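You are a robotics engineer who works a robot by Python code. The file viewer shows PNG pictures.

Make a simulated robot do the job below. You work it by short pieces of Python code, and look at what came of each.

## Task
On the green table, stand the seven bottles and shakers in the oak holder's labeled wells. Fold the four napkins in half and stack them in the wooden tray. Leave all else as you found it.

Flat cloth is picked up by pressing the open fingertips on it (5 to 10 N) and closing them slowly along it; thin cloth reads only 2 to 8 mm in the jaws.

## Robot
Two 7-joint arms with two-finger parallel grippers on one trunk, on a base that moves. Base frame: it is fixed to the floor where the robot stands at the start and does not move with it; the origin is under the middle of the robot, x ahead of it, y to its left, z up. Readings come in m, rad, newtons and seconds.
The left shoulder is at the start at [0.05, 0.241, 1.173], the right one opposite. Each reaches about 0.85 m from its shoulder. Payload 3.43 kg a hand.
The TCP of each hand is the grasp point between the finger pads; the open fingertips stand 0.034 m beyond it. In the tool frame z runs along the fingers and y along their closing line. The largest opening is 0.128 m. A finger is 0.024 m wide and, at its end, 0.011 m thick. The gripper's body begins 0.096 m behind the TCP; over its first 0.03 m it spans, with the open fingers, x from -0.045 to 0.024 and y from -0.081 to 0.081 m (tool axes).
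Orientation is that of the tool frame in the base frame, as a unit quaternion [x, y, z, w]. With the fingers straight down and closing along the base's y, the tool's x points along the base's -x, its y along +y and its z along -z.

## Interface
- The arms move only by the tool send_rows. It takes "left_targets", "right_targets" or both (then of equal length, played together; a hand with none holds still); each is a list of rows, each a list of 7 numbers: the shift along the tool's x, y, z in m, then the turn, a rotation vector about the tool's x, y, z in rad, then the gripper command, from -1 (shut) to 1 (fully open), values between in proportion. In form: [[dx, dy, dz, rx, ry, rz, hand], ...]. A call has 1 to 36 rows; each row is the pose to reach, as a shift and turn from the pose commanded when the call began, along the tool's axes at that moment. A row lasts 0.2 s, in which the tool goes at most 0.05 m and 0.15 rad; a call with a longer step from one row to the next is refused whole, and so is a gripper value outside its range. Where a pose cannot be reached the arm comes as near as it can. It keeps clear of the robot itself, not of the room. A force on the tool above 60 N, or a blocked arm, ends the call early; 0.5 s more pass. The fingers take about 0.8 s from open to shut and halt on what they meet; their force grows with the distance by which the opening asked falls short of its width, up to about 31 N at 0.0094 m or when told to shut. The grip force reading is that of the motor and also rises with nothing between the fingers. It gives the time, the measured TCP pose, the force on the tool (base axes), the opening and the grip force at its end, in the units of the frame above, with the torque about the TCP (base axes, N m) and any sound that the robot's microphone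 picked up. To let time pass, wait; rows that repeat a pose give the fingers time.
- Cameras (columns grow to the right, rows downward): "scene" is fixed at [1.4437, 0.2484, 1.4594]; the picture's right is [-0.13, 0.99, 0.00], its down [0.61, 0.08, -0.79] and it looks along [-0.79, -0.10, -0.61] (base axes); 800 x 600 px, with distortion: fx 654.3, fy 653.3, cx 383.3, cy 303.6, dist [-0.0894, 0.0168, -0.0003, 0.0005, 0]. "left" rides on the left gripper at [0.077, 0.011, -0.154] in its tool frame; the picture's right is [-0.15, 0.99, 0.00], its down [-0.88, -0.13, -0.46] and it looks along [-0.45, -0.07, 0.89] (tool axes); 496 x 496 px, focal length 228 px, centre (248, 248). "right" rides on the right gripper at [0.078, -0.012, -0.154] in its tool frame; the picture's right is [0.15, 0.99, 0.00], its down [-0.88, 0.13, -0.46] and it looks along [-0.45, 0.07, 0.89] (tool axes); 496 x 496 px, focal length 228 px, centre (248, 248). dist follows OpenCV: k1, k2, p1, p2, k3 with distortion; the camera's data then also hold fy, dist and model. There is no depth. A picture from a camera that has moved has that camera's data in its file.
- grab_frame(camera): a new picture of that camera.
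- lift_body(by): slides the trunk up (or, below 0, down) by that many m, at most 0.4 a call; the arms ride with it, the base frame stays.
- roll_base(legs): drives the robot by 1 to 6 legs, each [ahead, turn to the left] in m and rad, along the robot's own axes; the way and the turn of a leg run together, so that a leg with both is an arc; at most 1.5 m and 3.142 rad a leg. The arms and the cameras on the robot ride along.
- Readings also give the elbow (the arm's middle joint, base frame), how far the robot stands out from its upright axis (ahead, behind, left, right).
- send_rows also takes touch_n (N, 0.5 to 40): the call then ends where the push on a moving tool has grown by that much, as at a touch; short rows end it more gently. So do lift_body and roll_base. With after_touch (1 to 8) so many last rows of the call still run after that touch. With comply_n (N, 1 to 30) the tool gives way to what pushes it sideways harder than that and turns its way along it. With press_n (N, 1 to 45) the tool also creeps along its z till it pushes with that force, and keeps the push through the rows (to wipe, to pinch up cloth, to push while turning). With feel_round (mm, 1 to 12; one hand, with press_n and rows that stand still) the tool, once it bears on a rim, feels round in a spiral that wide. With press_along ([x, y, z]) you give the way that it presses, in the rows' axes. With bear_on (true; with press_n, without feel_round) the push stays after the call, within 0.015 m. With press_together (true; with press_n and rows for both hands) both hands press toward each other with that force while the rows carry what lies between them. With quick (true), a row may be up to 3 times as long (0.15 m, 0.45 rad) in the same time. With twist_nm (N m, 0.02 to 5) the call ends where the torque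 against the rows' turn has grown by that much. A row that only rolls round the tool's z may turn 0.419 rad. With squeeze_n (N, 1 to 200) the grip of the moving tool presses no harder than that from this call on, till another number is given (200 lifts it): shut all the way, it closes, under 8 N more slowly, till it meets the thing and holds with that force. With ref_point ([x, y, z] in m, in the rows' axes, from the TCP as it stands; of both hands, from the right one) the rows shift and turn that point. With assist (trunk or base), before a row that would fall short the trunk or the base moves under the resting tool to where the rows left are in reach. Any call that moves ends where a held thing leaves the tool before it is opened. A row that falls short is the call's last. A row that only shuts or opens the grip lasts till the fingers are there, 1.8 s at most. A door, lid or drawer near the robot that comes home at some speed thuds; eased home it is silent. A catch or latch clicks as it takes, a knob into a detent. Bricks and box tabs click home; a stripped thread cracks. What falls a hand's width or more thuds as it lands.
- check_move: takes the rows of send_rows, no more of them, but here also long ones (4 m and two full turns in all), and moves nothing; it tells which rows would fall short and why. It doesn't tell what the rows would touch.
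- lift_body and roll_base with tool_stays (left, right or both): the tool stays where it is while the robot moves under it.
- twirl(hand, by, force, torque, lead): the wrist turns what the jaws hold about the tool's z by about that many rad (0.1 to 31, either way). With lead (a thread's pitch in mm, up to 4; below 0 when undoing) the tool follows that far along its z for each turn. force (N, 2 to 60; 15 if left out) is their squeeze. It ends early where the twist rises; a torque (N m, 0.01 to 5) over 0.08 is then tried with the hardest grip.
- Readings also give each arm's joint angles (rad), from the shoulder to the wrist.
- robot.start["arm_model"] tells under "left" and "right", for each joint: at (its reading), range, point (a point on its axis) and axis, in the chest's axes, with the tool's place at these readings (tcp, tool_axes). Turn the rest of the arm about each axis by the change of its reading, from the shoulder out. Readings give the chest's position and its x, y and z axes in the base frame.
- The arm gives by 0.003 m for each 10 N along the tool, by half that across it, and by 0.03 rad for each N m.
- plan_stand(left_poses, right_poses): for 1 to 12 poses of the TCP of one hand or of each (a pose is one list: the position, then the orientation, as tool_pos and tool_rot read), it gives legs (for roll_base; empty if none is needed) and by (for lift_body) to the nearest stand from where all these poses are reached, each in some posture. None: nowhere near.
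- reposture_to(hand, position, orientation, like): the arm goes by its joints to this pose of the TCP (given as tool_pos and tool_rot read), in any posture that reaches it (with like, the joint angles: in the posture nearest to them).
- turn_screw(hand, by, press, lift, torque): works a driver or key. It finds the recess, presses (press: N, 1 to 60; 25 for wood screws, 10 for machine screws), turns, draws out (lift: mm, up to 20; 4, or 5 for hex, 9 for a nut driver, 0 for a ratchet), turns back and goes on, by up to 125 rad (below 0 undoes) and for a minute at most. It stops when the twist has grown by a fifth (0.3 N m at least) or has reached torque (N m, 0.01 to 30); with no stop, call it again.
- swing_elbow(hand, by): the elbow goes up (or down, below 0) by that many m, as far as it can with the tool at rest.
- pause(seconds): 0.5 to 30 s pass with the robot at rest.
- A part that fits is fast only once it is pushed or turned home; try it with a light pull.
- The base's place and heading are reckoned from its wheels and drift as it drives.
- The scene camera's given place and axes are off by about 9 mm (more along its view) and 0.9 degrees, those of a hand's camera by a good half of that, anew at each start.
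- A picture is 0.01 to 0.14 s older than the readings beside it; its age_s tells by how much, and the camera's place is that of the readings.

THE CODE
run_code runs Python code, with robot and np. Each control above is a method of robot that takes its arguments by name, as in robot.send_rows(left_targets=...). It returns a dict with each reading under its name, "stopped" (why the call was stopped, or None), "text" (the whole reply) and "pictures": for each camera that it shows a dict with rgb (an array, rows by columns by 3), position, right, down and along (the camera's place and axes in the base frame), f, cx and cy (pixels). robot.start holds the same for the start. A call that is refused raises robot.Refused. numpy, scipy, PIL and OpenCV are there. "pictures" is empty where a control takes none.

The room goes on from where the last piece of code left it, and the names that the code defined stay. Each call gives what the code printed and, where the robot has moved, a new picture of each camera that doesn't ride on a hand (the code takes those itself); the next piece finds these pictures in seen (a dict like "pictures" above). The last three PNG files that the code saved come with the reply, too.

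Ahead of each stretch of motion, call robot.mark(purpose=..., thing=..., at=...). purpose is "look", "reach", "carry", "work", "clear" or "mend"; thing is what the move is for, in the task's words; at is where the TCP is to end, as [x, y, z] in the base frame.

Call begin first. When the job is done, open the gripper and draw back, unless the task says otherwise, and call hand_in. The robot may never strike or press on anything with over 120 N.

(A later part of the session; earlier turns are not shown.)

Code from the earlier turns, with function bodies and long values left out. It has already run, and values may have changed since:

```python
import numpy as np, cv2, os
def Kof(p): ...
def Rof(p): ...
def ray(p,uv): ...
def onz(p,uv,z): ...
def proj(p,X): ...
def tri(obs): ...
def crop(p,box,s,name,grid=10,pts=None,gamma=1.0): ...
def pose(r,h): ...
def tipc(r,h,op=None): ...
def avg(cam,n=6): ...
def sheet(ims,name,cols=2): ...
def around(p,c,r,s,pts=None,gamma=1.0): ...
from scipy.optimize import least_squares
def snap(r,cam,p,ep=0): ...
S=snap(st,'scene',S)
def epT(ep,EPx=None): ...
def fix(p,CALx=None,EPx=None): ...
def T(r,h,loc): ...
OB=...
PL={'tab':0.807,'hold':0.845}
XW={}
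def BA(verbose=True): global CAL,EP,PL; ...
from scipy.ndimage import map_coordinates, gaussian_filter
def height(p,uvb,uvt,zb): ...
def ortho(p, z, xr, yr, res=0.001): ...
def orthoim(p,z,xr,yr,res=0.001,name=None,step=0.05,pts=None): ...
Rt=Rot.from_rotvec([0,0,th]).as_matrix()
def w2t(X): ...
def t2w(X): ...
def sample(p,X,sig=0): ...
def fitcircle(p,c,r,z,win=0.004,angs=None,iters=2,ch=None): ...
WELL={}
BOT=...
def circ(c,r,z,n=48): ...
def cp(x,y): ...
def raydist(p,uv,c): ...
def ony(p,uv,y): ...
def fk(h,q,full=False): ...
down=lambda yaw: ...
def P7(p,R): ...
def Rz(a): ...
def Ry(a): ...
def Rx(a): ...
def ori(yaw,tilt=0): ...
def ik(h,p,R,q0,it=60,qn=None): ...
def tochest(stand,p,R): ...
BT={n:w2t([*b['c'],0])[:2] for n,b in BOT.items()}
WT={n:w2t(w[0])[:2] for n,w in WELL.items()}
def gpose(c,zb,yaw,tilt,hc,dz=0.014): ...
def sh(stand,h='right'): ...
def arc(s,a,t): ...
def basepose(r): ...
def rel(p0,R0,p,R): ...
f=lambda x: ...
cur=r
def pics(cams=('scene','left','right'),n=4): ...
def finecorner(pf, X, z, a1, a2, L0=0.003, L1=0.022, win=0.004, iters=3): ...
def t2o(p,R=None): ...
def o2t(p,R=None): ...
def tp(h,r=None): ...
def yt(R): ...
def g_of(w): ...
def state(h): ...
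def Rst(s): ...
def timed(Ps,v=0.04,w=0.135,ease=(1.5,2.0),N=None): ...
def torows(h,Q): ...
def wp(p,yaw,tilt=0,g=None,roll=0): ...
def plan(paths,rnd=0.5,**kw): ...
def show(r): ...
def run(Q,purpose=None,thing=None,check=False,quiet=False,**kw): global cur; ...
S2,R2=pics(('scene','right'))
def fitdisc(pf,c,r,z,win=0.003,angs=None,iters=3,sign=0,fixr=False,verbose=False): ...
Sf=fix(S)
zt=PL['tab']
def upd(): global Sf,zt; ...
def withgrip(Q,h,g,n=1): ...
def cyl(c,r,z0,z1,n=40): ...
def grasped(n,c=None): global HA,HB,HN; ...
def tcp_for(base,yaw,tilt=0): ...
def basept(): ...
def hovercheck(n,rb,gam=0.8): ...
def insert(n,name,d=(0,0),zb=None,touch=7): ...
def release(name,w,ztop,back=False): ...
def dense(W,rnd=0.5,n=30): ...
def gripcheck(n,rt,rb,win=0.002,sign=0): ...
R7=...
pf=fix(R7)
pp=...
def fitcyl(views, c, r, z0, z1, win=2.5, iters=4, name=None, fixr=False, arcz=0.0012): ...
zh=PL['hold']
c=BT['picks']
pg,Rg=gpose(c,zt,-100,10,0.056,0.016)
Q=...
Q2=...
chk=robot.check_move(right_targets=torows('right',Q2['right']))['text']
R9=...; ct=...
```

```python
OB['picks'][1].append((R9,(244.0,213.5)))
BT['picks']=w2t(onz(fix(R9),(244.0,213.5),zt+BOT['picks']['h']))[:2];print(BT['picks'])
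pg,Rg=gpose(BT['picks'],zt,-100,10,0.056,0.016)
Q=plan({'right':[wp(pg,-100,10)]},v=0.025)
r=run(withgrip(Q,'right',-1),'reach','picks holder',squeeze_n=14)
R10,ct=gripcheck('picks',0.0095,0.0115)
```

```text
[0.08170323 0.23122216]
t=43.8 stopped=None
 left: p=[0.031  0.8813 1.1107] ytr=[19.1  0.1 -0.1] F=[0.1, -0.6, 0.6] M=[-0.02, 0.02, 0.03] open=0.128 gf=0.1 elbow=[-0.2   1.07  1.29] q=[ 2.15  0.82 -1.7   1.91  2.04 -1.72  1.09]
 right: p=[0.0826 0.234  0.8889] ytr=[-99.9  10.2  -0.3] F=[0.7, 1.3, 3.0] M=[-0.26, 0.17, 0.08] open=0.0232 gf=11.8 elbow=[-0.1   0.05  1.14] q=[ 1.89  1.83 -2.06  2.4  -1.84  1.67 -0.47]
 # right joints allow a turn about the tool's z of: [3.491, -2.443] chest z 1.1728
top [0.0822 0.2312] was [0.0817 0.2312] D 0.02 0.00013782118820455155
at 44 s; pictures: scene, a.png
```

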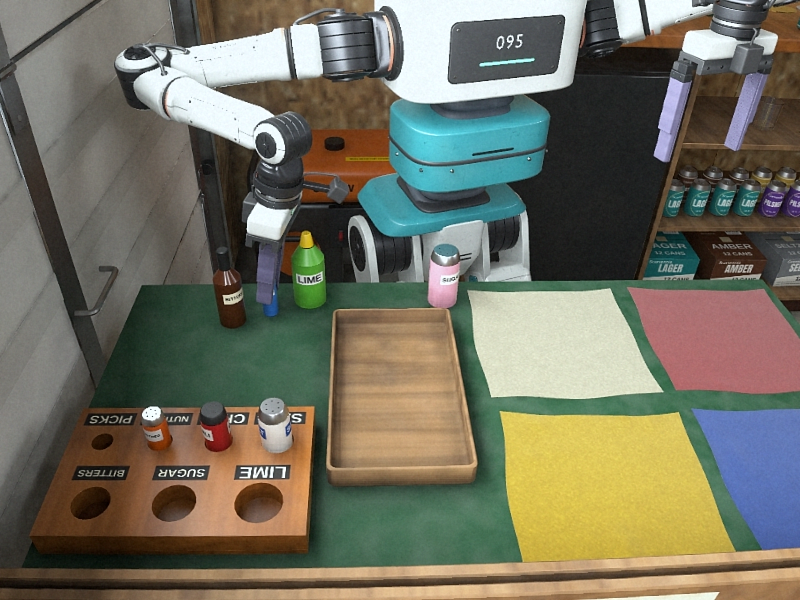

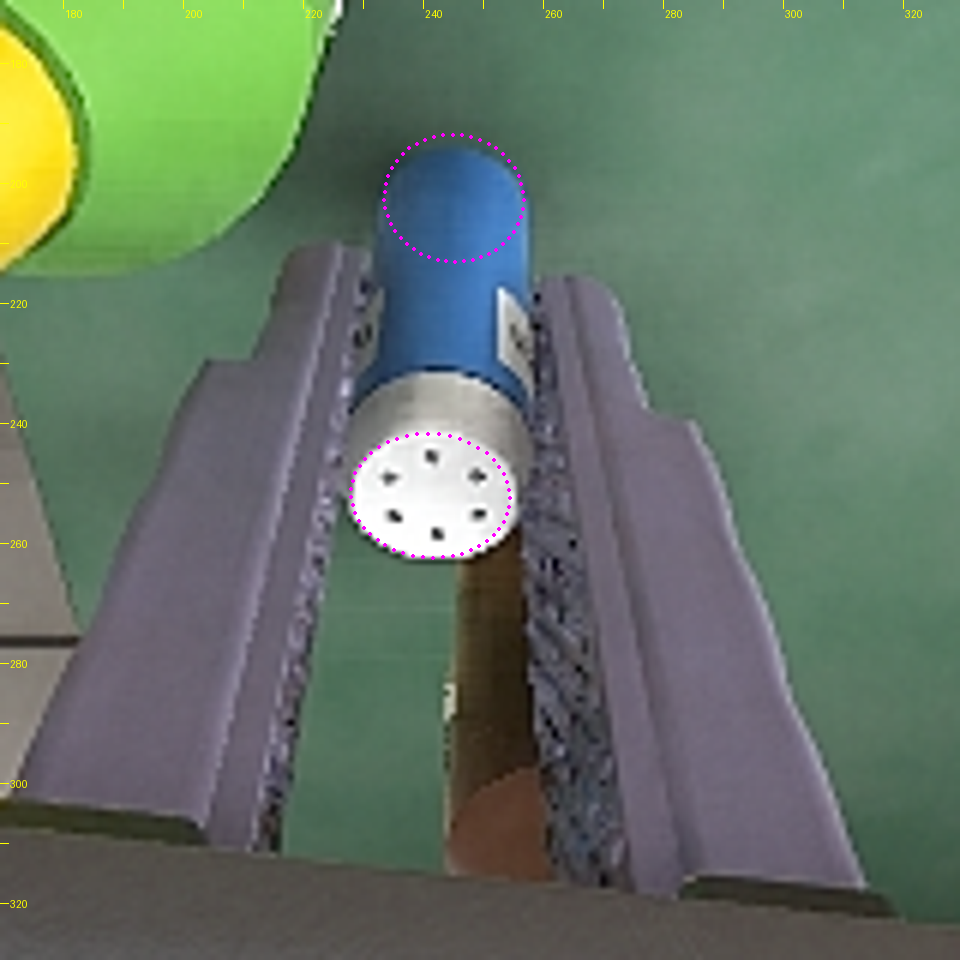

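```python
grasped('picks',ct)
W=[wp(tcp_for([*BT['picks'],zt+0.04],-100,10),-100,10),wp(tcp_for([0.20,0.22,zh+0.03],-92,10),-92,10),wp(tcp_for([0.32,0.075,zh+0.03],-68,10),-68,10),wp(tcp_for([*WT['picks'],zh+0.03],-60,10),-60,10),wp(tcp_for([*WT['picks'],zh+0.008],-60,10),-60,10)]
Q=plan({'right':W},rnd=[(0.6,0.3),0.5,0.5,(0.5,0.8)],v=0.035)
chk=robot.check_move(right_targets=torows('right',Q['right']))['text'];print(chk)
if 'every row' in chk:
    r=run(Q,'carry','picks holder')
    S11,R11=hovercheck('picks',0.0117,0.7)
```

```text
base in tool [0.0099 0.0004 0.0711] axis [-0.1762 -0.0045 -0.9843]
every row is in reach
t=47.0 stopped=None
 left: p=[0.0309 0.8812 1.1108] ytr=[19.1  0.1 -0.1] F=[0.3, -0.8, 0.2] M=[0.11, 0.16, 0.08] open=0.128 gf=0.0 elbow=[-0.2   1.07  1.3 ] q=[ 2.15  0.82 -1.71  1.91  2.04 -1.71  1.09]
 right: p=[0.3785 0.058  0.9346] ytr=[-60.2  10.1   0.3] F=[-1.6, 1.6, 1.6] M=[-0.22, -0.39, 0.02] open=0.0229 gf=12.0 elbow=[0.06 0.12 1.19] q=[ 1.8   1.22 -1.99  0.88 -1.53  1.37 -2.1 ]
 # right joints allow a turn about the tool's z of: [5.061, -0.873] chest z 1.1737
base [0.3804 0.056  0.8629] axis [-0.0077 -0.0063  1.    ] well [0.3808 0.0564]
at 47 s; pictures: scene, a.png
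```

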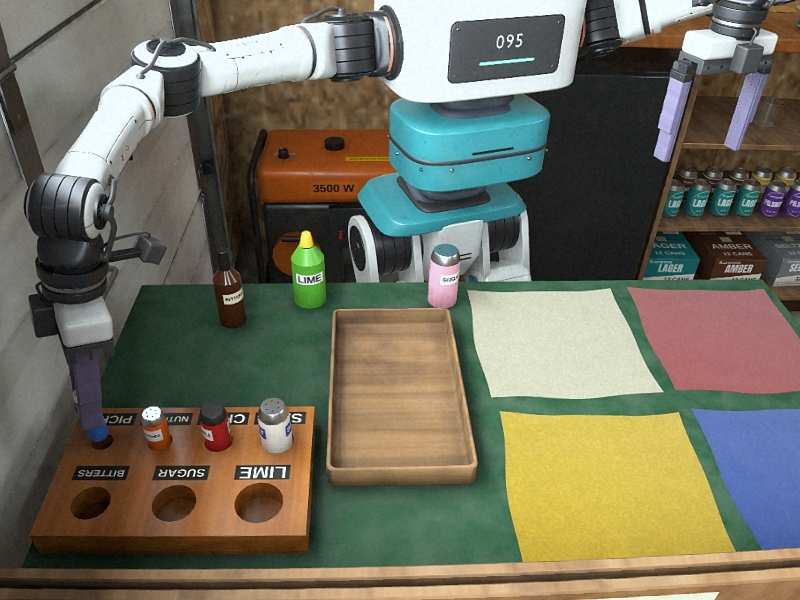

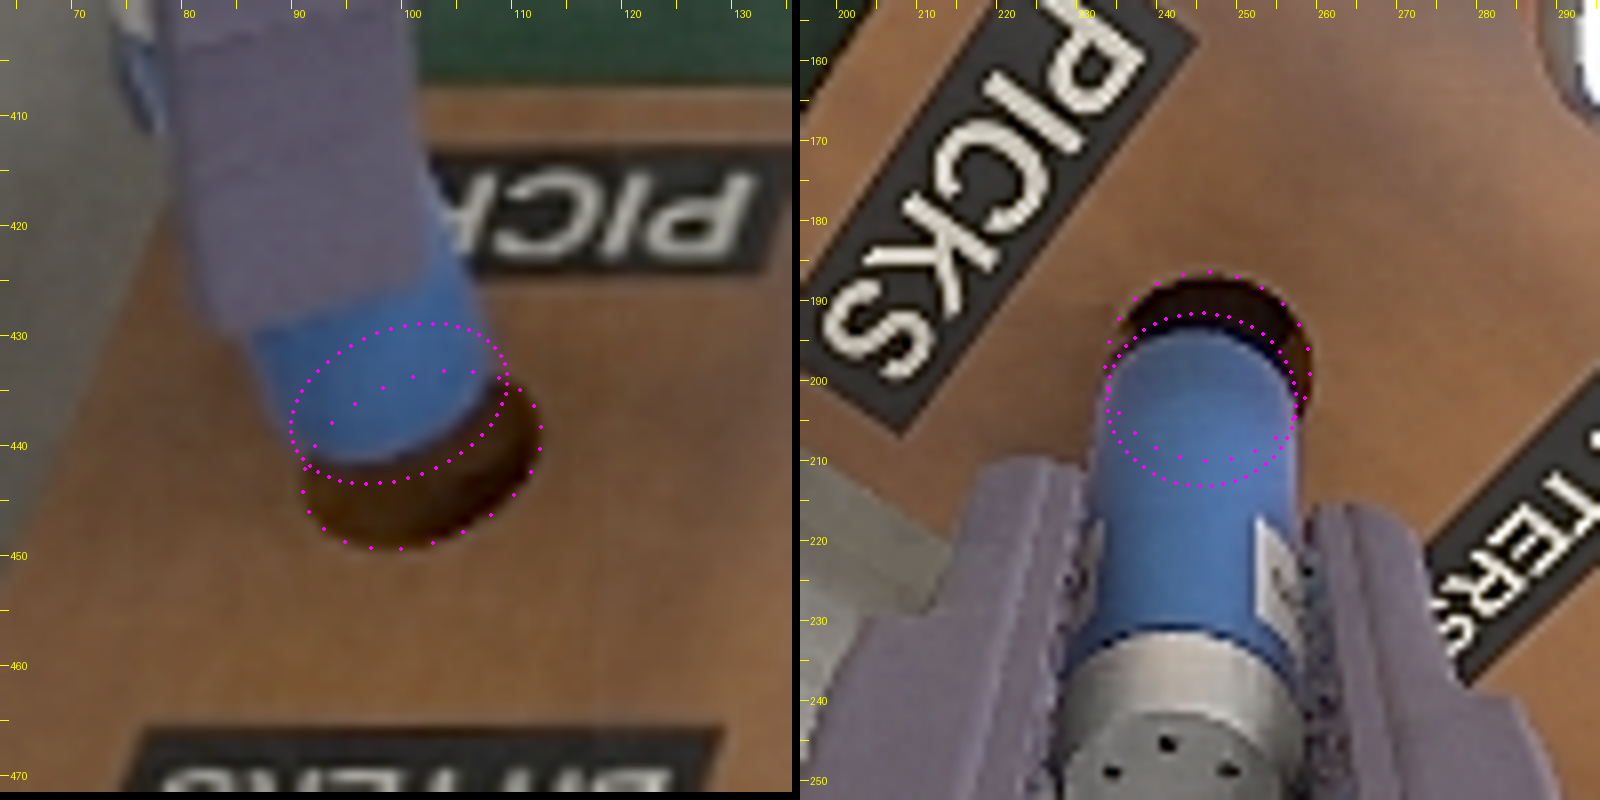

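```python
r=insert('picks','picks holder',(0.0006,0.0010))
```

```text
t=49.0 stopped=None
 left: p=[0.0309 0.8815 1.1107] ytr=[19.1  0.1 -0.1] F=[0.3, -0.9, 0.3] M=[0.11, 0.14, 0.08] open=0.128 gf=0.0 elbow=[-0.2   1.07  1.3 ] q=[ 2.15  0.82 -1.71  1.91  2.04 -1.71  1.09]
 right: p=[0.3795 0.0591 0.8968] ytr=[-60.2  10.1   0.2] F=[0.2, -0.6, 1.9] M=[0.04, 0.14, 0.0] open=0.0229 gf=11.8 elbow=[0.06 0.13 1.18] q=[ 1.7   1.2  -1.98  0.86 -1.49  1.28 -2.1 ]
 # right joints allow a turn about the tool's z of: [5.061, -0.873] chest z 1.1738
base [0.3814 0.057  0.8251] depth 0.0289
at 49 s; pictures: scene
```

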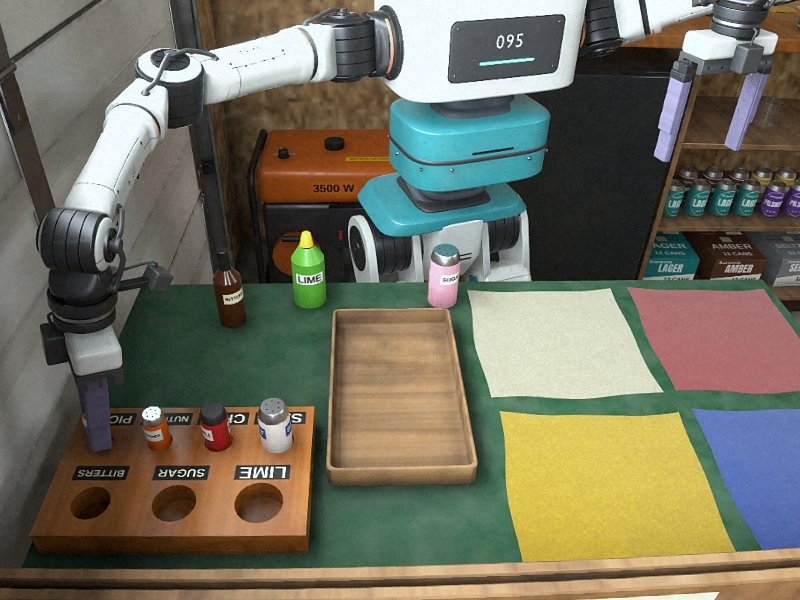

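```python
release('picks holder',0.040,0.948)
c=BT['bitters']-[0.0007,0];pg,Rg=gpose(c,zt,-140,-28,0.064,0.014);print(pg);g=g_of(0.062)
Q=plan({'right':[wp([0.33,0.085,1.0],-72,4,g),wp([*pg[:2],1.015],-140,-28),wp([*pg[:2],0.96],-140,-28)]},rnd=[0.5,(0.2,0.5)],v=0.04)
Q2={'right':np.vstack([Q['right'],np.r_[pg+[0,0,0.03],-140,-28,0,g],np.r_[pg,-140,-28,0,g]])}
print(Q['right'][:,:5].round(3))
chk=robot.check_move(right_targets=torows('right',Q2['right']))['text'];print(chk)
if 'every row' in chk:
    r=run(Q,'reach','bitters bottle')
    R12,ct=gripcheck('bitters',0.008,0.0205)
```

```text
[0.09719196 0.16870187 0.89357282]
[[ 3.71000e-01  6.40000e-02  9.56000e-01 -6.21220e+01  8.77100e+00]
 [ 3.48000e-01  7.50000e-02  9.79000e-01 -6.76420e+01  6.11000e+00]
 [ 3.24000e-01  8.50000e-02  9.90000e-01 -7.41900e+01  2.99900e+00]
 [ 3.01000e-01  9.50000e-02  9.97000e-01 -8.07440e+01 -9.90000e-02]
 [ 2.78000e-01  1.03000e-01  1.00100e+00 -8.73000e+01 -3.19300e+00]
 [ 2.55000e-01  1.12000e-01  1.00400e+00 -9.38580e+01 -6.28300e+00]
 [ 2.33000e-01  1.20000e-01  1.00600e+00 -1.00416e+02 -9.37200e+00]
 [ 2.10000e-01  1.28000e-01  1.00800e+00 -1.06975e+02 -1.24590e+01]
 [ 1.88000e-01  1.36000e-01  1.00900e+00 -1.13535e+02 -1.55460e+01]
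 [ 1.65000e-01  1.44000e-01  1.01100e+00 -1.20094e+02 -1.86330e+01]
 [ 1.43000e-01  1.52000e-01  1.01200e+00 -1.26653e+02 -2.17190e+01]
 [ 1.20000e-01  1.60000e-01  1.01100e+00 -1.33213e+02 -2.48060e+01]
 [ 9.90000e-02  1.68000e-01  9.96000e-01 -1.39563e+02 -2.77940e+01]
 [ 9.70000e-02  1.69000e-01  9.69000e-01 -1.40000e+02 -2.80000e+01]
 [ 9.70000e-02  1.69000e-01  9.60000e-01 -1.40000e+02 -2.80000e+01]]
every row is in reach
t=54.2 stopped=None
 left: p=[0.031  0.8814 1.1108] ytr=[19.1  0.1 -0.1] F=[-0.6, -1.0, 0.3] M=[0.28, -0.14, -0.1] open=0.128 gf=0.2 elbow=[-0.2   1.07  1.29] q=[ 2.15  0.82 -1.71  1.91  2.04 -1.71  1.09]
 right: p=[0.0973 0.1692 0.9589] ytr=[-140.   -28.1    0.3] F=[1.1, -0.6, 1.7] M=[0.03, 0.23, 0.04] open=0.0623 gf=0.0 elbow=[-0.27  0.09  1.06] q=[ 2.09  2.46 -1.72  2.24 -1.51  1.54 -0.55]
 # right joints allow a turn about the tool's z of: [3.491, -2.443] chest z 1.173
top [0.1037 0.1738] was [0.1029 0.1729] D 0.0156 6.297481274690226e-05
at 54 s; pictures: scene, a.png
```

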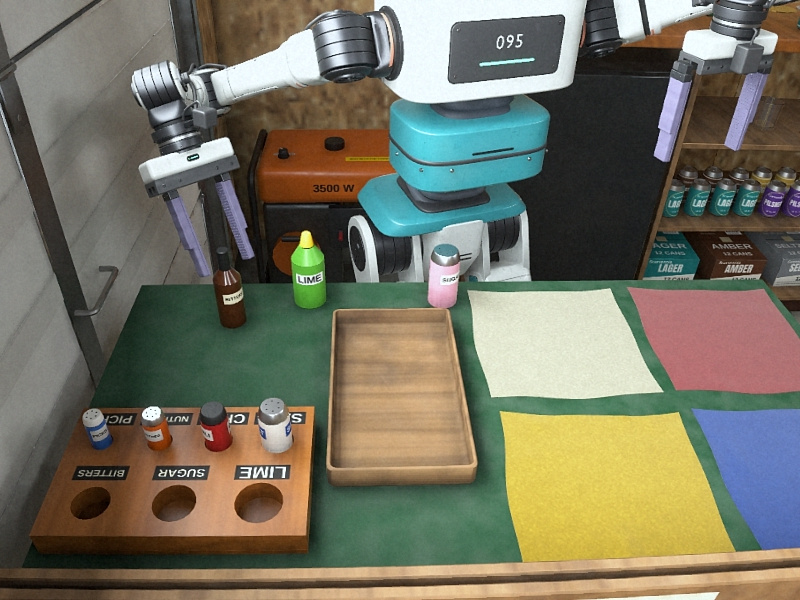

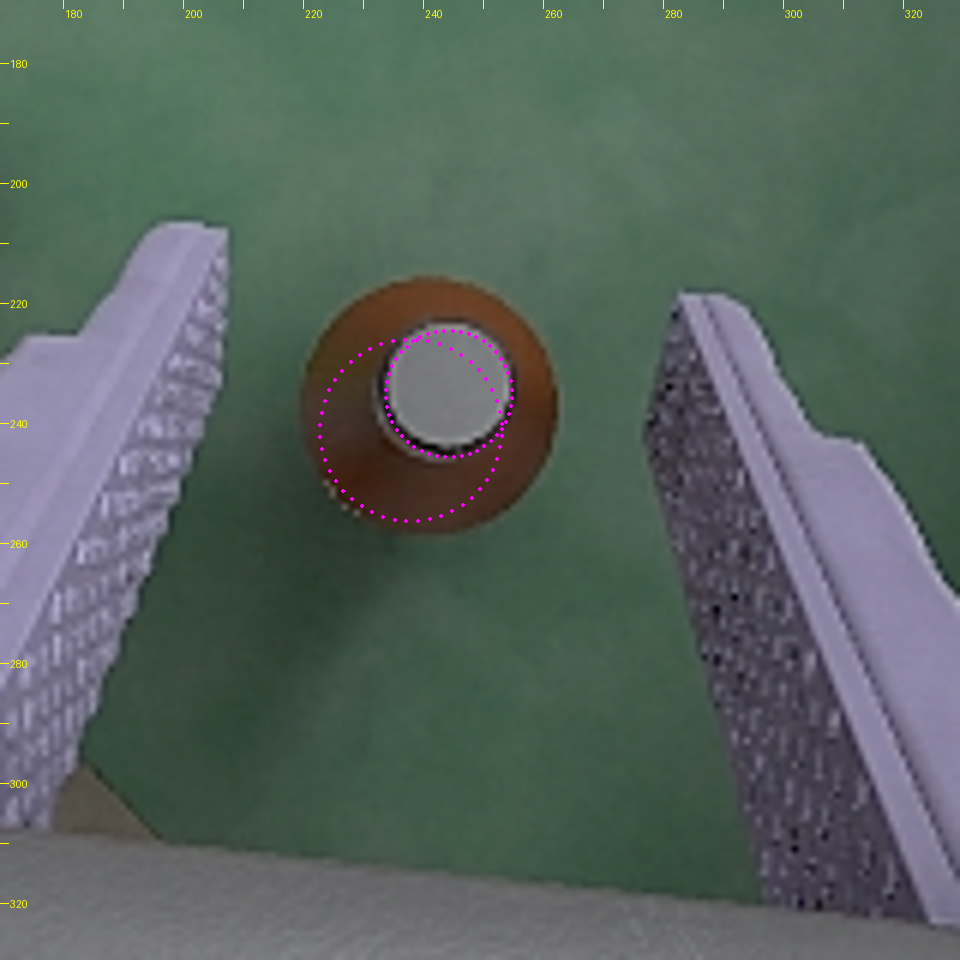

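```python
OB['bitters'][1].append((R12,tuple(proj(fix(R12),t2w([*ct,zt+BOT['bitters']['h']])))))
pg,Rg=gpose(ct,zt,-140,-28,0.064,0.014);BT['bitters']=ct
Q=plan({'right':[wp(pg,-140,-28)]},v=0.025)
r=run(withgrip(Q,'right',-1),'reach','bitters bottle',squeeze_n=16)
R13,ct=gripcheck('bitters',0.0078,0.0205)
pf=fix(R13)
for z in (0.085,0.09,0.095):
    c,r_,e,E=fitdisc(pf,t2w([*ct,0]),0.0205,zt+z,0.002,angs=np.r_[0:80:4,180:260:4]);print(z,w2t(c).round(4),2*r_,e)
```

```text
t=56.9 stopped=None
 left: p=[0.031  0.8814 1.1107] ytr=[19.1  0.1 -0.1] F=[-1.1, -0.9, 0.5] M=[0.13, -0.11, 0.1] open=0.128 gf=0.0 elbow=[-0.2   1.07  1.3 ] q=[ 2.15  0.82 -1.71  1.91  2.04 -1.71  1.09]
 right: p=[0.0978 0.169  0.8932] ytr=[-140.   -27.9   -0.2] F=[-0.1, 0.8, 0.9] M=[-0.12, 0.06, -0.07] open=0.0418 gf=15.3 elbow=[-0.29  0.09  1.08] q=[ 1.94  2.48 -1.92  2.2  -1.58  1.25 -0.64]
 # right joints allow a turn about the tool's z of: [3.665, -2.269] chest z 1.1735
top [0.1033 0.1733] was [0.1037 0.1738] D 0.0155 3.792156150637547e-05
0.085 [0.1032 0.1733 0.9022] 0.042057969052357605 7.600887383666516e-05
0.09 [0.1028 0.1732 0.9072] 0.040723396493776105 7.598947168936838e-05
0.095 [0.1024 0.1732 0.9122] 0.03939029526081633 7.602651911004128e-05
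at 57 s; pictures: scene, a.png
```

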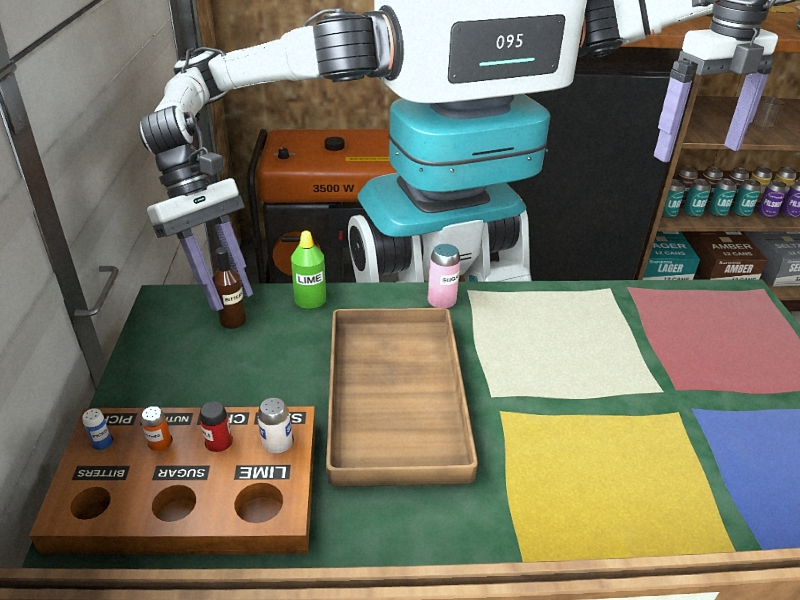

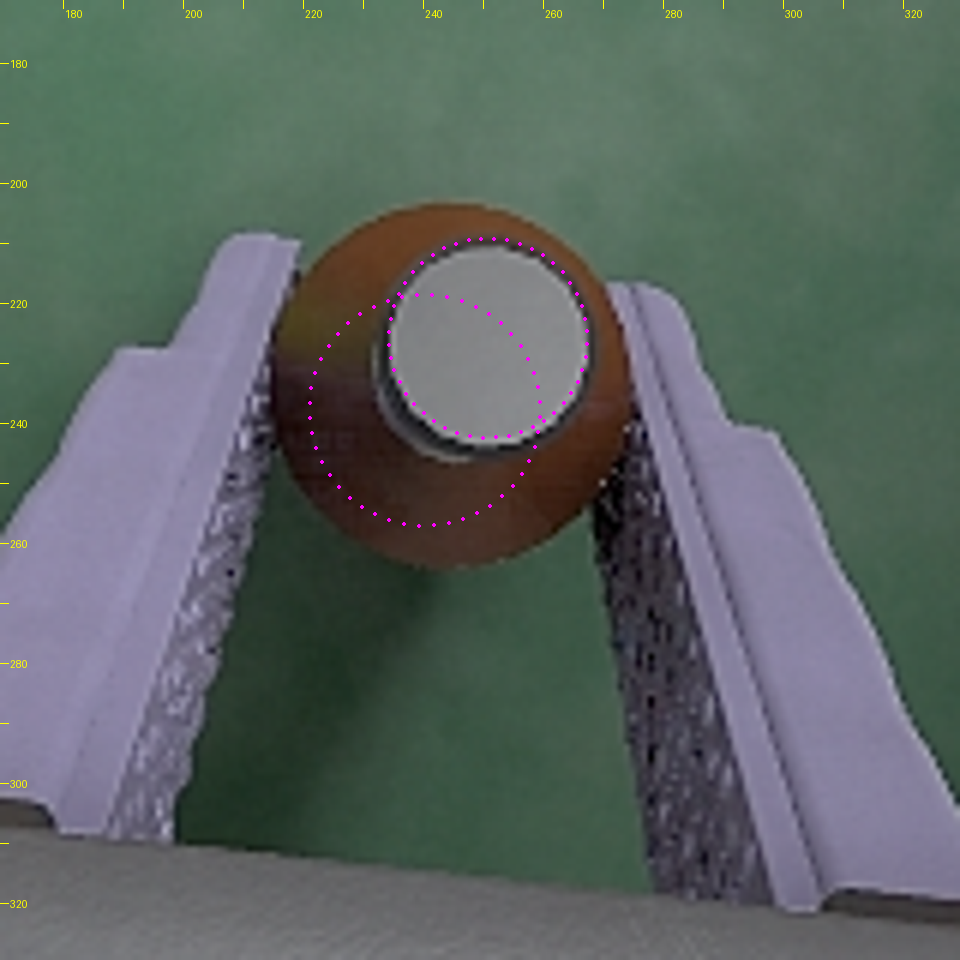

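```python
grasped('bitters',ct)
def farcarry(n,y0,y1,t,via=None):
    b0=BT[n];b1=WT[n]
    W=[wp(tcp_for([*(b0+0.06*(b1-b0)),0.935],y0+0.1*(y1-y0),t),y0+0.1*(y1-y0),t),wp(tcp_for([*b1,0.94],y1,t),y1,t),wp(tcp_for([*b1,zh+0.008],y1,t),y1,t)]
    return plan({'right':W},rnd=[(0.6,0.3),(0.12,0.5)],v=0.04,ease=(1.5,3))
Q=farcarry('bitters',-140,-205,-28)
print(np.array([s[:3]+Rst(s)@HB for s in Q['right']]).round(3))
chk=robot.check_move(right_targets=torows('right',Q['right']))['text'];print(chk)
if 'every row' in chk:
    r=run(Q,'carry','bitters bottle')
    S14,R14=hovercheck('bitters',0.021,0.7)
    pf=fix(R14);pp=[]
    for n in WELL: pp+=list(proj(pf,circ(XW['w_'+n],WELL[n][1],PL['hold'],24)))
    b,a=basept();pp+=list(proj(pf,circ(t2w(b+a*BOT['bitters']['h']),0.0078,b[2]+BOT['bitters']['h'],24)))
    crop(R14,(80,110,496,340),3.8,'b.png',pts=pp,gamma=0.8)
```

```text
base in tool [-0.0294  0.0005  0.0704] axis [ 0.4672 -0.0033 -0.8841]
[[0.106 0.173 0.83 ]
 [0.112 0.171 0.864]
 [0.127 0.167 0.898]
 [0.155 0.159 0.921]
 [0.19  0.15  0.933]
 [0.226 0.139 0.936]
 [0.262 0.129 0.937]
 [0.298 0.119 0.937]
 [0.334 0.109 0.938]
 [0.37  0.098 0.939]
 [0.406 0.088 0.939]
 [0.442 0.078 0.939]
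 [0.469 0.07  0.917]
 [0.471 0.07  0.886]
 [0.471 0.07  0.868]
 [0.471 0.07  0.862]]
every row is in reach
t=60.5 stopped=None
 left: p=[0.0312 0.8813 1.1107] ytr=[19.1  0.1 -0.1] F=[-0.4, -1.0, 1.5] M=[0.01, 0.05, 0.13] open=0.128 gf=0.0 elbow=[-0.2   1.07  1.3 ] q=[ 2.15  0.82 -1.71  1.91  2.04 -1.71  1.09]
 right: p=[0.4648 0.0736 0.9388] ytr=[-204.9  -28.1    0. ] F=[0.5, 0.1, -2.0] M=[0.15, -0.06, 0.12] open=0.0418 gf=15.0 elbow=[0.06 0.13 1.17] q=[ 1.55  1.21 -1.64  0.92 -1.77  1.06  0.55]
 # right joints allow a turn about the tool's z of: [2.443, -3.491] chest z 1.1739
base [0.4711 0.0701 0.8628] axis [-0.0021  0.0046  1.    ] well [0.4707 0.0696]
at 61 s; pictures: scene, a.png, b.png
```

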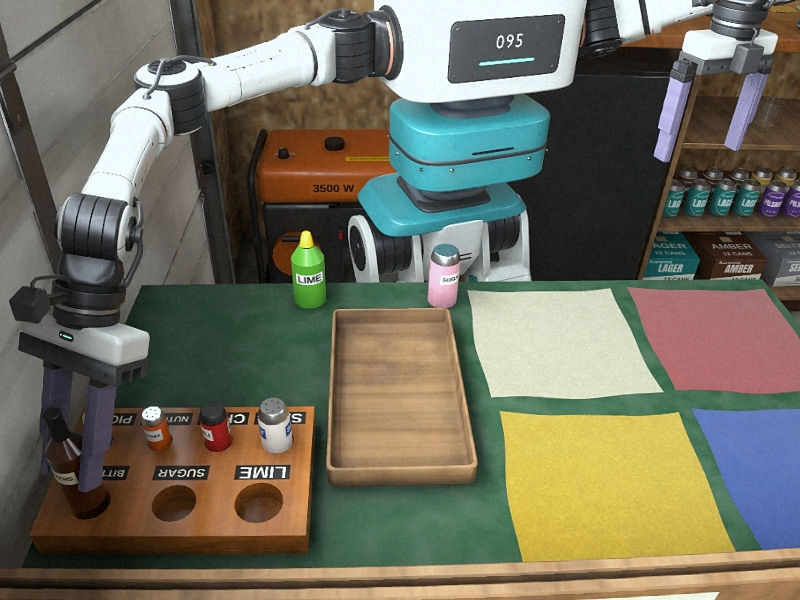

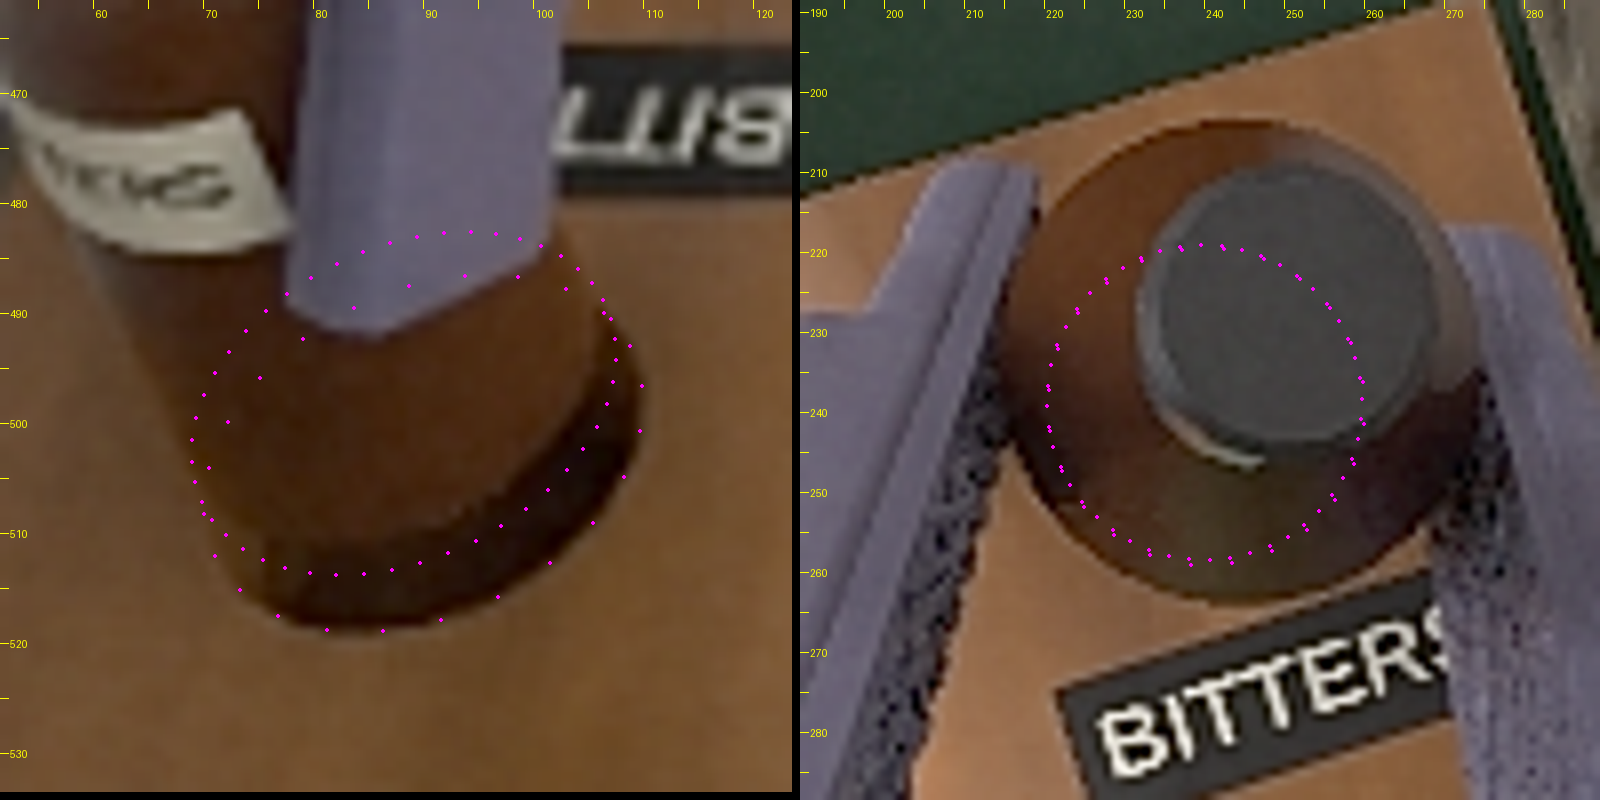

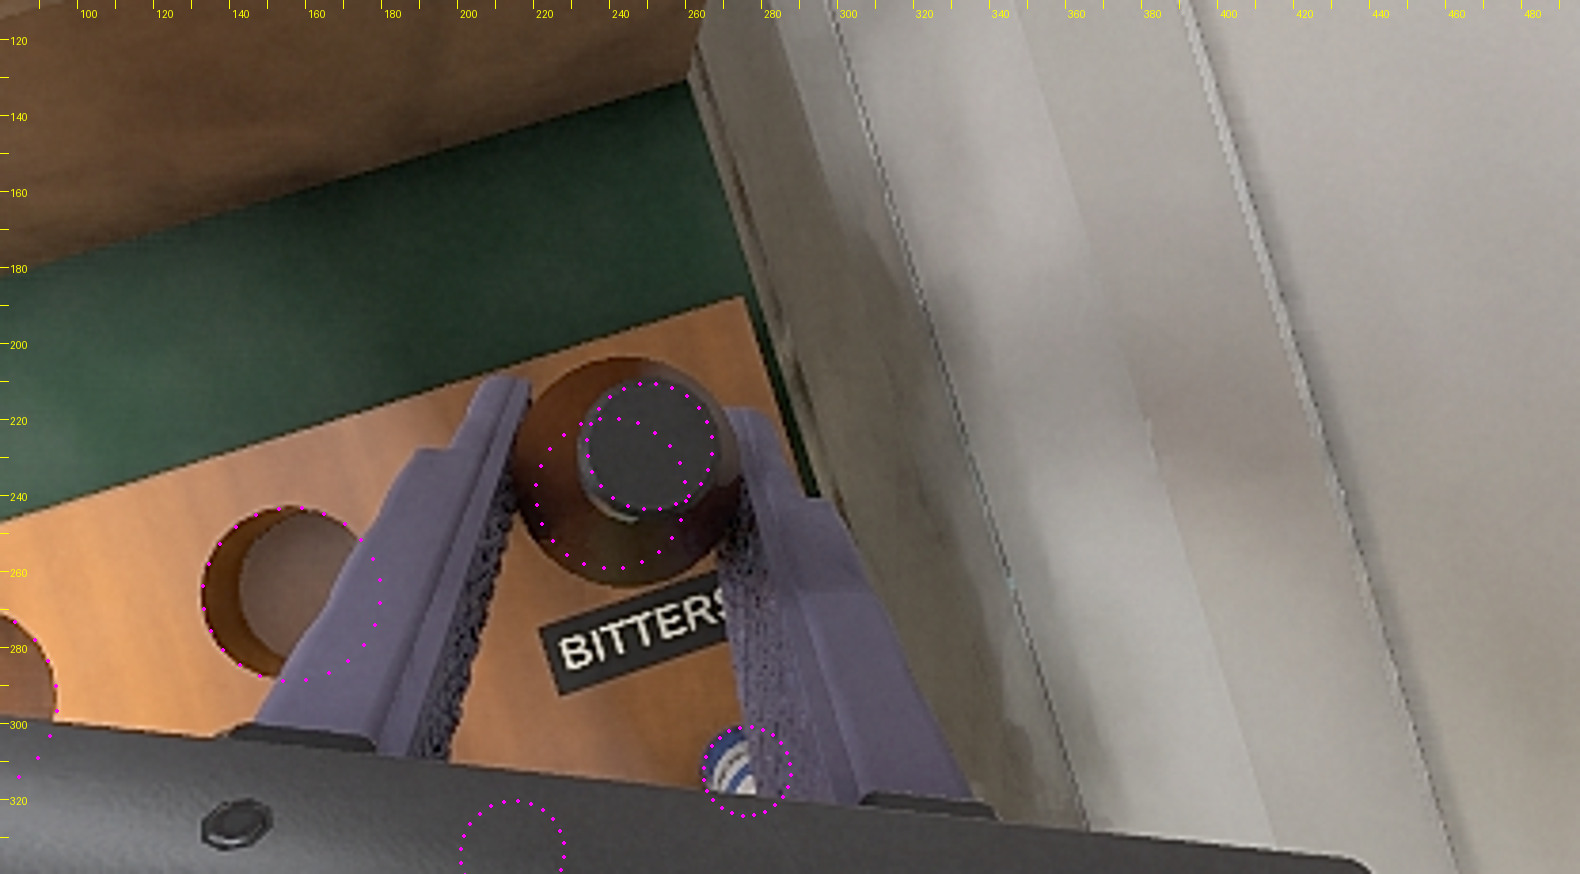

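```python
pf=fix(R14);zh=PL['hold']
c,r_,e,E=fitdisc(pf,XW['w_sugar'],0.0245,zh,0.003,angs=np.r_[-30:170:4],sign=1);print('sugar well seen-model',(w2t(c)-w2t(XW['w_sugar'])).round(4),2*r_,e)
def cmpc(p,uv,uvs,a1,a2,L1=0.02):
    A,_=finecorner(fix(p),onz(fix(p),uv,zh),zh,a1,a2,L0=0.001,L1=L1,win=0.003);B,_=finecorner(Sf,onz(Sf,uvs,zh),zh,a1,a2,L0=0.001,L1=L1,win=0.003)
    print('corner hand',w2t(A).round(4),'scene',w2t(B).round(4),'diff',(w2t(A)-w2t(B)).round(4));return A,B
cmpc(R14,(275,187),(28.8,535.3),180,90)
cmpc(R14,(221.3,274.5),(125.3,479),180,-90,0.014)
cmpc(R14,(226.5,292.5),(129.7,465),0,-90,0.014)
b,a=basept()
for hh,rr,an in((0.085,0.021,np.r_[-65:15:4,115:195:4]),(BOT['bitters']['h'],0.0078,None)):
    m=b+a*hh;c,r_,e,E=fitdisc(pf,t2w(m),rr,m[2],0.002,angs=an);print(hh,'seen-model',(w2t(c)-m).round(4),2*r_,e)
def sidecheck(p,rb,z0,z1,n):
    b,a=basept();pf=fix(p);bw=t2w(b);d=pf['position'][:2]-bw[:2];D=np.linalg.norm(d);a0=np.arctan2(d[1],d[0]);al=np.arccos(rb/D);out=[]
    for sg in(-1,1):
        n_=np.array([np.cos(a0+sg*al),np.sin(a0+sg*al),0]);o=[]
        for z in np.linspace(z0,z1,7):
            ds=np.arange(-0.003,0.003,0.0001);v=sample(pf,t2w(b+a*z)+np.outer(rb+ds,n_))
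            g=np.linalg.norm(np.gradient(gaussian_filter(v,(4,0),mode='nearest'),axis=0),axis=1);o.append(ds[np.argmax(g)])
        out.append(np.median(o));print(' side',sg,'dir',(n_@Rt).round(2),(np.array(o)*1000).round(1))
    return (out[1]-out[0])/2
print(sidecheck(S14,0.021,0.006,0.03,'bitters'))
```

```text
sugar well seen-model [ 0.0005  0.0004 -0.    ] 0.04873087975948103 8.158427409710352e-05
corner hand [0.5145 0.015  0.854 ] scene [0.5141 0.0147 0.854 ] diff [0.0004 0.0003 0.    ]
corner hand [0.4402 0.1018 0.854 ] scene [0.4389 0.1012 0.854 ] diff [0.0014 0.0006 0.    ]
corner hand [0.4191 0.1018 0.854 ] scene [0.4183 0.1009 0.854 ] diff [0.0008 0.0009 0.    ]
0.085 seen-model [-0.0001 -0.0003  0.    ] 0.04218109927309245 8.788788065944818e-05
0.13582044515576508 seen-model [-0.0003  0.0001  0.    ] 0.01788584810080746 0.000240624942107635
 side -1 dir [ 0.6 -0.8  0. ] [-0.2 -0.3 -0.5 -0.6 -0.4 -0.5 -0.7]
 side 1 dir [-0.54  0.84  0.  ] [-1.1 -1.1 -2.4 -0.2 -0.   2.6  2.6]
0.00014999999999999974
at 61 s; pictures: none, as the robot has not moved
```

```python
r=insert('bitters','bitters bottle',(0.0002,0.0002))
```

```text
t=62.4 stopped=None
 left: p=[0.031  0.8813 1.1107] ytr=[19.1  0.1 -0.1] F=[-0.2, -1.0, 1.6] M=[-0.01, 0.05, 0.15] open=0.128 gf=0.0 elbow=[-0.2   1.07  1.3 ] q=[ 2.15  0.82 -1.71  1.91  2.04 -1.71  1.09]
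 right: p=[0.4657 0.0738 0.901 ] ytr=[-204.9  -28.1    0. ] F=[-0.1, 0.2, 0.3] M=[0.11, -0.25, 0.06] open=0.0418 gf=15.4 elbow=[0.07 0.13 1.16] q=[ 1.46  1.18 -1.65  0.89 -1.74  0.97  0.56]
 # right joints allow a turn about the tool's z of: [2.443, -3.491] chest z 1.1739
base [0.4719 0.0703 0.825 ] depth 0.0289
at 62 s; pictures: scene
```

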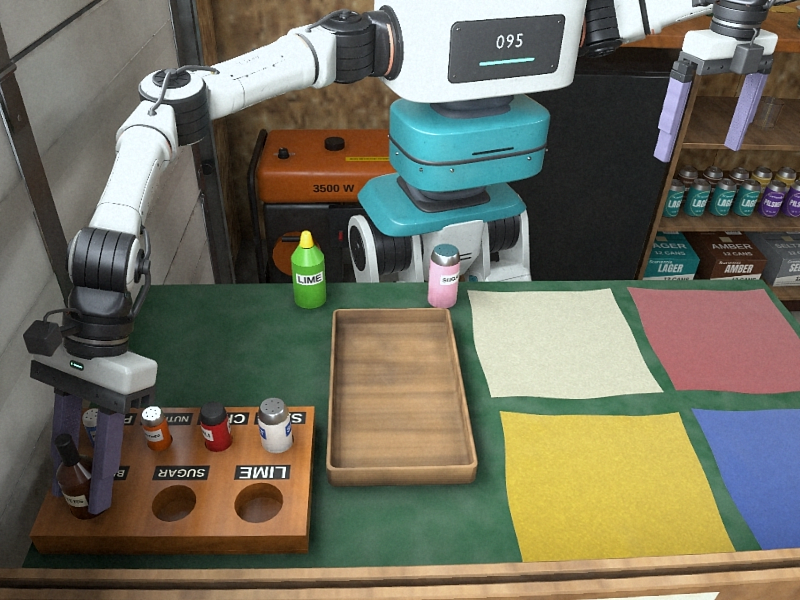

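```python
release('bitters bottle',0.066,0.975,back=True)
c=BT['sugar'];pg,Rg=gpose(c,zt,-55,-20,0.062,0.014);print(pg);g=g_of(0.07)
Q=plan({'right':[wp([0.38,0.14,1.0],-187,-27,g),wp([*pg[:2],0.99],-55,-20),wp([*pg[:2],0.95],-55,-20)]},rnd=[0.5,(0.12,0.5)],v=0.04,w=0.14)
Q2={'right':np.vstack([Q['right'],np.r_[pg+[0,0,0.03],-55,-20,0,g],np.r_[pg,-55,-20,0,g]])}
print(Q['right'][-5:,:5].round(3),len(Q['right']))
chk=robot.check_move(right_targets=torows('right',Q2['right']))['text'];print(chk)
if 'every row' in chk:
    r=run(Q,'reach','sugar shaker')
    R15,ct=gripcheck('sugar',0.018,0.0235,0.003)
```

```text
[0.05627594 0.50479218 0.89236725]
[[ 1.0000e-01  4.5600e-01  9.9100e-01 -7.2769e+01 -2.0942e+01]
 [ 8.1000e-02  4.7700e-01  9.9000e-01 -6.5121e+01 -2.0537e+01]
 [ 6.2000e-02  4.9800e-01  9.8300e-01 -5.7472e+01 -2.0131e+01]
 [ 5.6000e-02  5.0500e-01  9.5900e-01 -5.5000e+01 -2.0000e+01]
 [ 5.6000e-02  5.0500e-01  9.5000e-01 -5.5000e+01 -2.0000e+01]] 22
every row is in reach
t=69.1 stopped=None
 left: p=[0.031  0.8813 1.1107] ytr=[19.1  0.1 -0.1] F=[0.5, -0.8, 1.1] M=[0.13, 0.28, -0.01] open=0.128 gf=0.0 elbow=[-0.2   1.07  1.29] q=[ 2.15  0.82 -1.7   1.91  2.04 -1.72  1.09]
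 right: p=[0.0565 0.5047 0.9503] ytr=[-55.2 -20.1  -0. ] F=[1.1, 2.0, 0.8] M=[-0.43, 0.27, 0.11] open=0.0688 gf=0.1 elbow=[0.08 0.14 1.18] q=[ 1.62  1.15 -1.63  2.37 -1.35  1.27 -0.67]
 # right joints allow a turn about the tool's z of: [3.665, -2.269] chest z 1.1731
top [0.0535 0.5095] was [0.0535 0.5087] D 0.0381 0.0002047712437467375
at 69 s; pictures: scene, a.png
```

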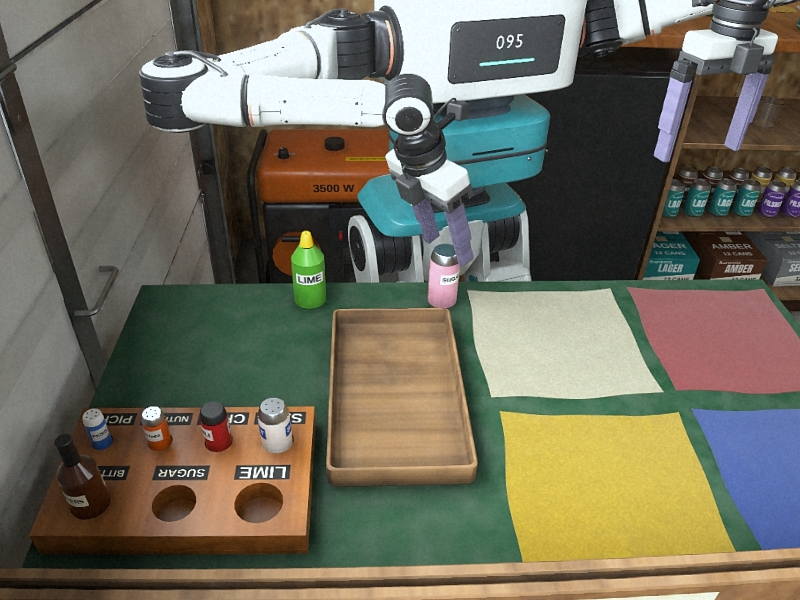

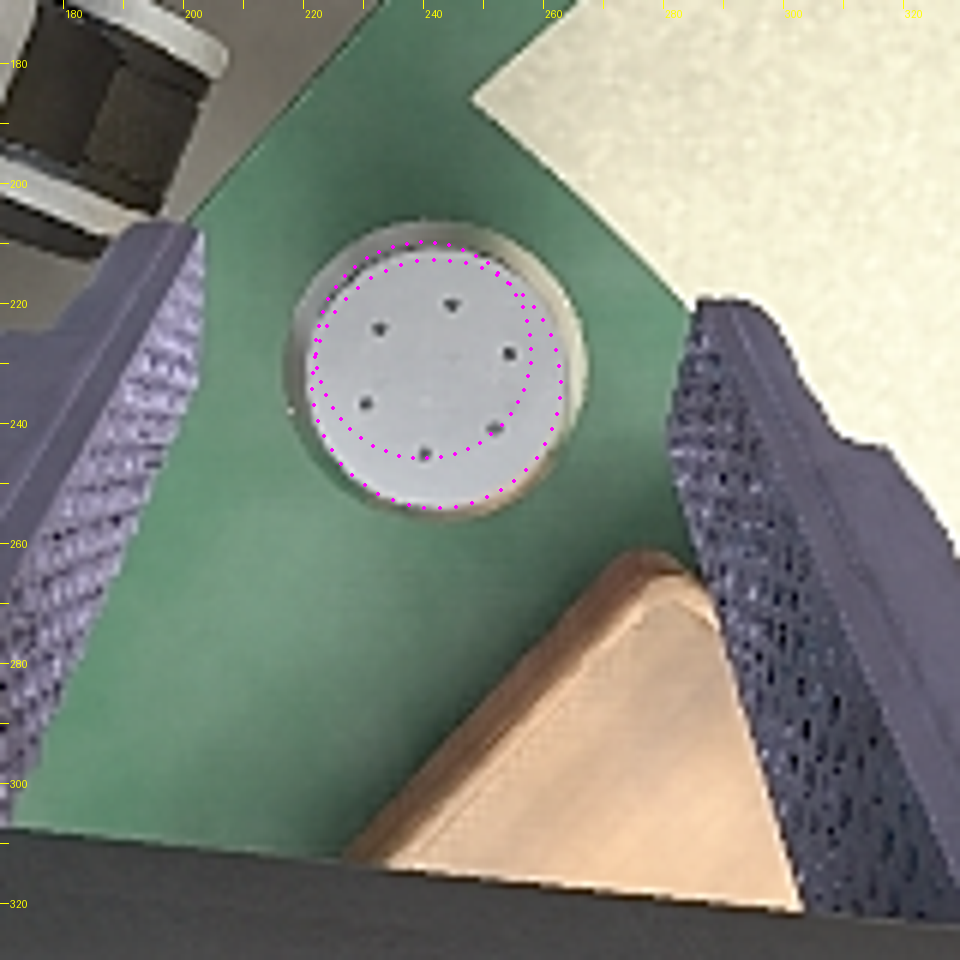

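```python
BT['sugar']=ct
pg,Rg=gpose(ct,zt,-55,-20,0.062,0.014)
Q=plan({'right':[wp(pg,-55,-20)]},v=0.025)
r=run(withgrip(Q,'right',-1),'reach','sugar shaker',squeeze_n=16)
R16,ct=gripcheck('sugar',0.019,0.0235,0.0015)
pf=fix(R16)
for z in (0.078,0.083,0.088):
    c,r_,e,E=fitdisc(pf,t2w([*ct,0]),0.0235,zt+z,0.0015,angs=np.r_[75:175:4,-35:35:4]);print(z,w2t(c).round(4),2*r_,e)
```

```text
t=71.8 stopped=None
 left: p=[0.0309 0.8813 1.1107] ytr=[19.1  0.1 -0.1] F=[-0.1, -0.7, 1.2] M=[0.07, 0.21, -0.05] open=0.128 gf=0.1 elbow=[-0.2   1.07  1.29] q=[ 2.15  0.82 -1.7   1.9   2.04 -1.72  1.09]
 right: p=[0.0569 0.5056 0.8922] ytr=[-54.7 -20.2  -0.2] F=[-0.1, 1.3, 0.5] M=[-0.16, 0.41, -0.06] open=0.0465 gf=15.5 elbow=[0.08 0.14 1.16] q=[ 1.52  1.13 -1.75  2.34 -1.52  1.15 -0.7 ]
 # right joints allow a turn about the tool's z of: [3.665, -2.269] chest z 1.1723
top [0.0541 0.5098] was [0.0535 0.5095] D 0.0378 0.00015751283813167372
0.078 [0.054  0.5101 0.8952] 0.04788221268715284 0.0001938579538345933
0.083 [0.0541 0.5097 0.9002] 0.048029893396266975 0.00014225398759672853
0.088 [0.0537 0.5099 0.9052] 0.04650455308228955 0.00013768063930114094
at 72 s; pictures: scene, a.png
```

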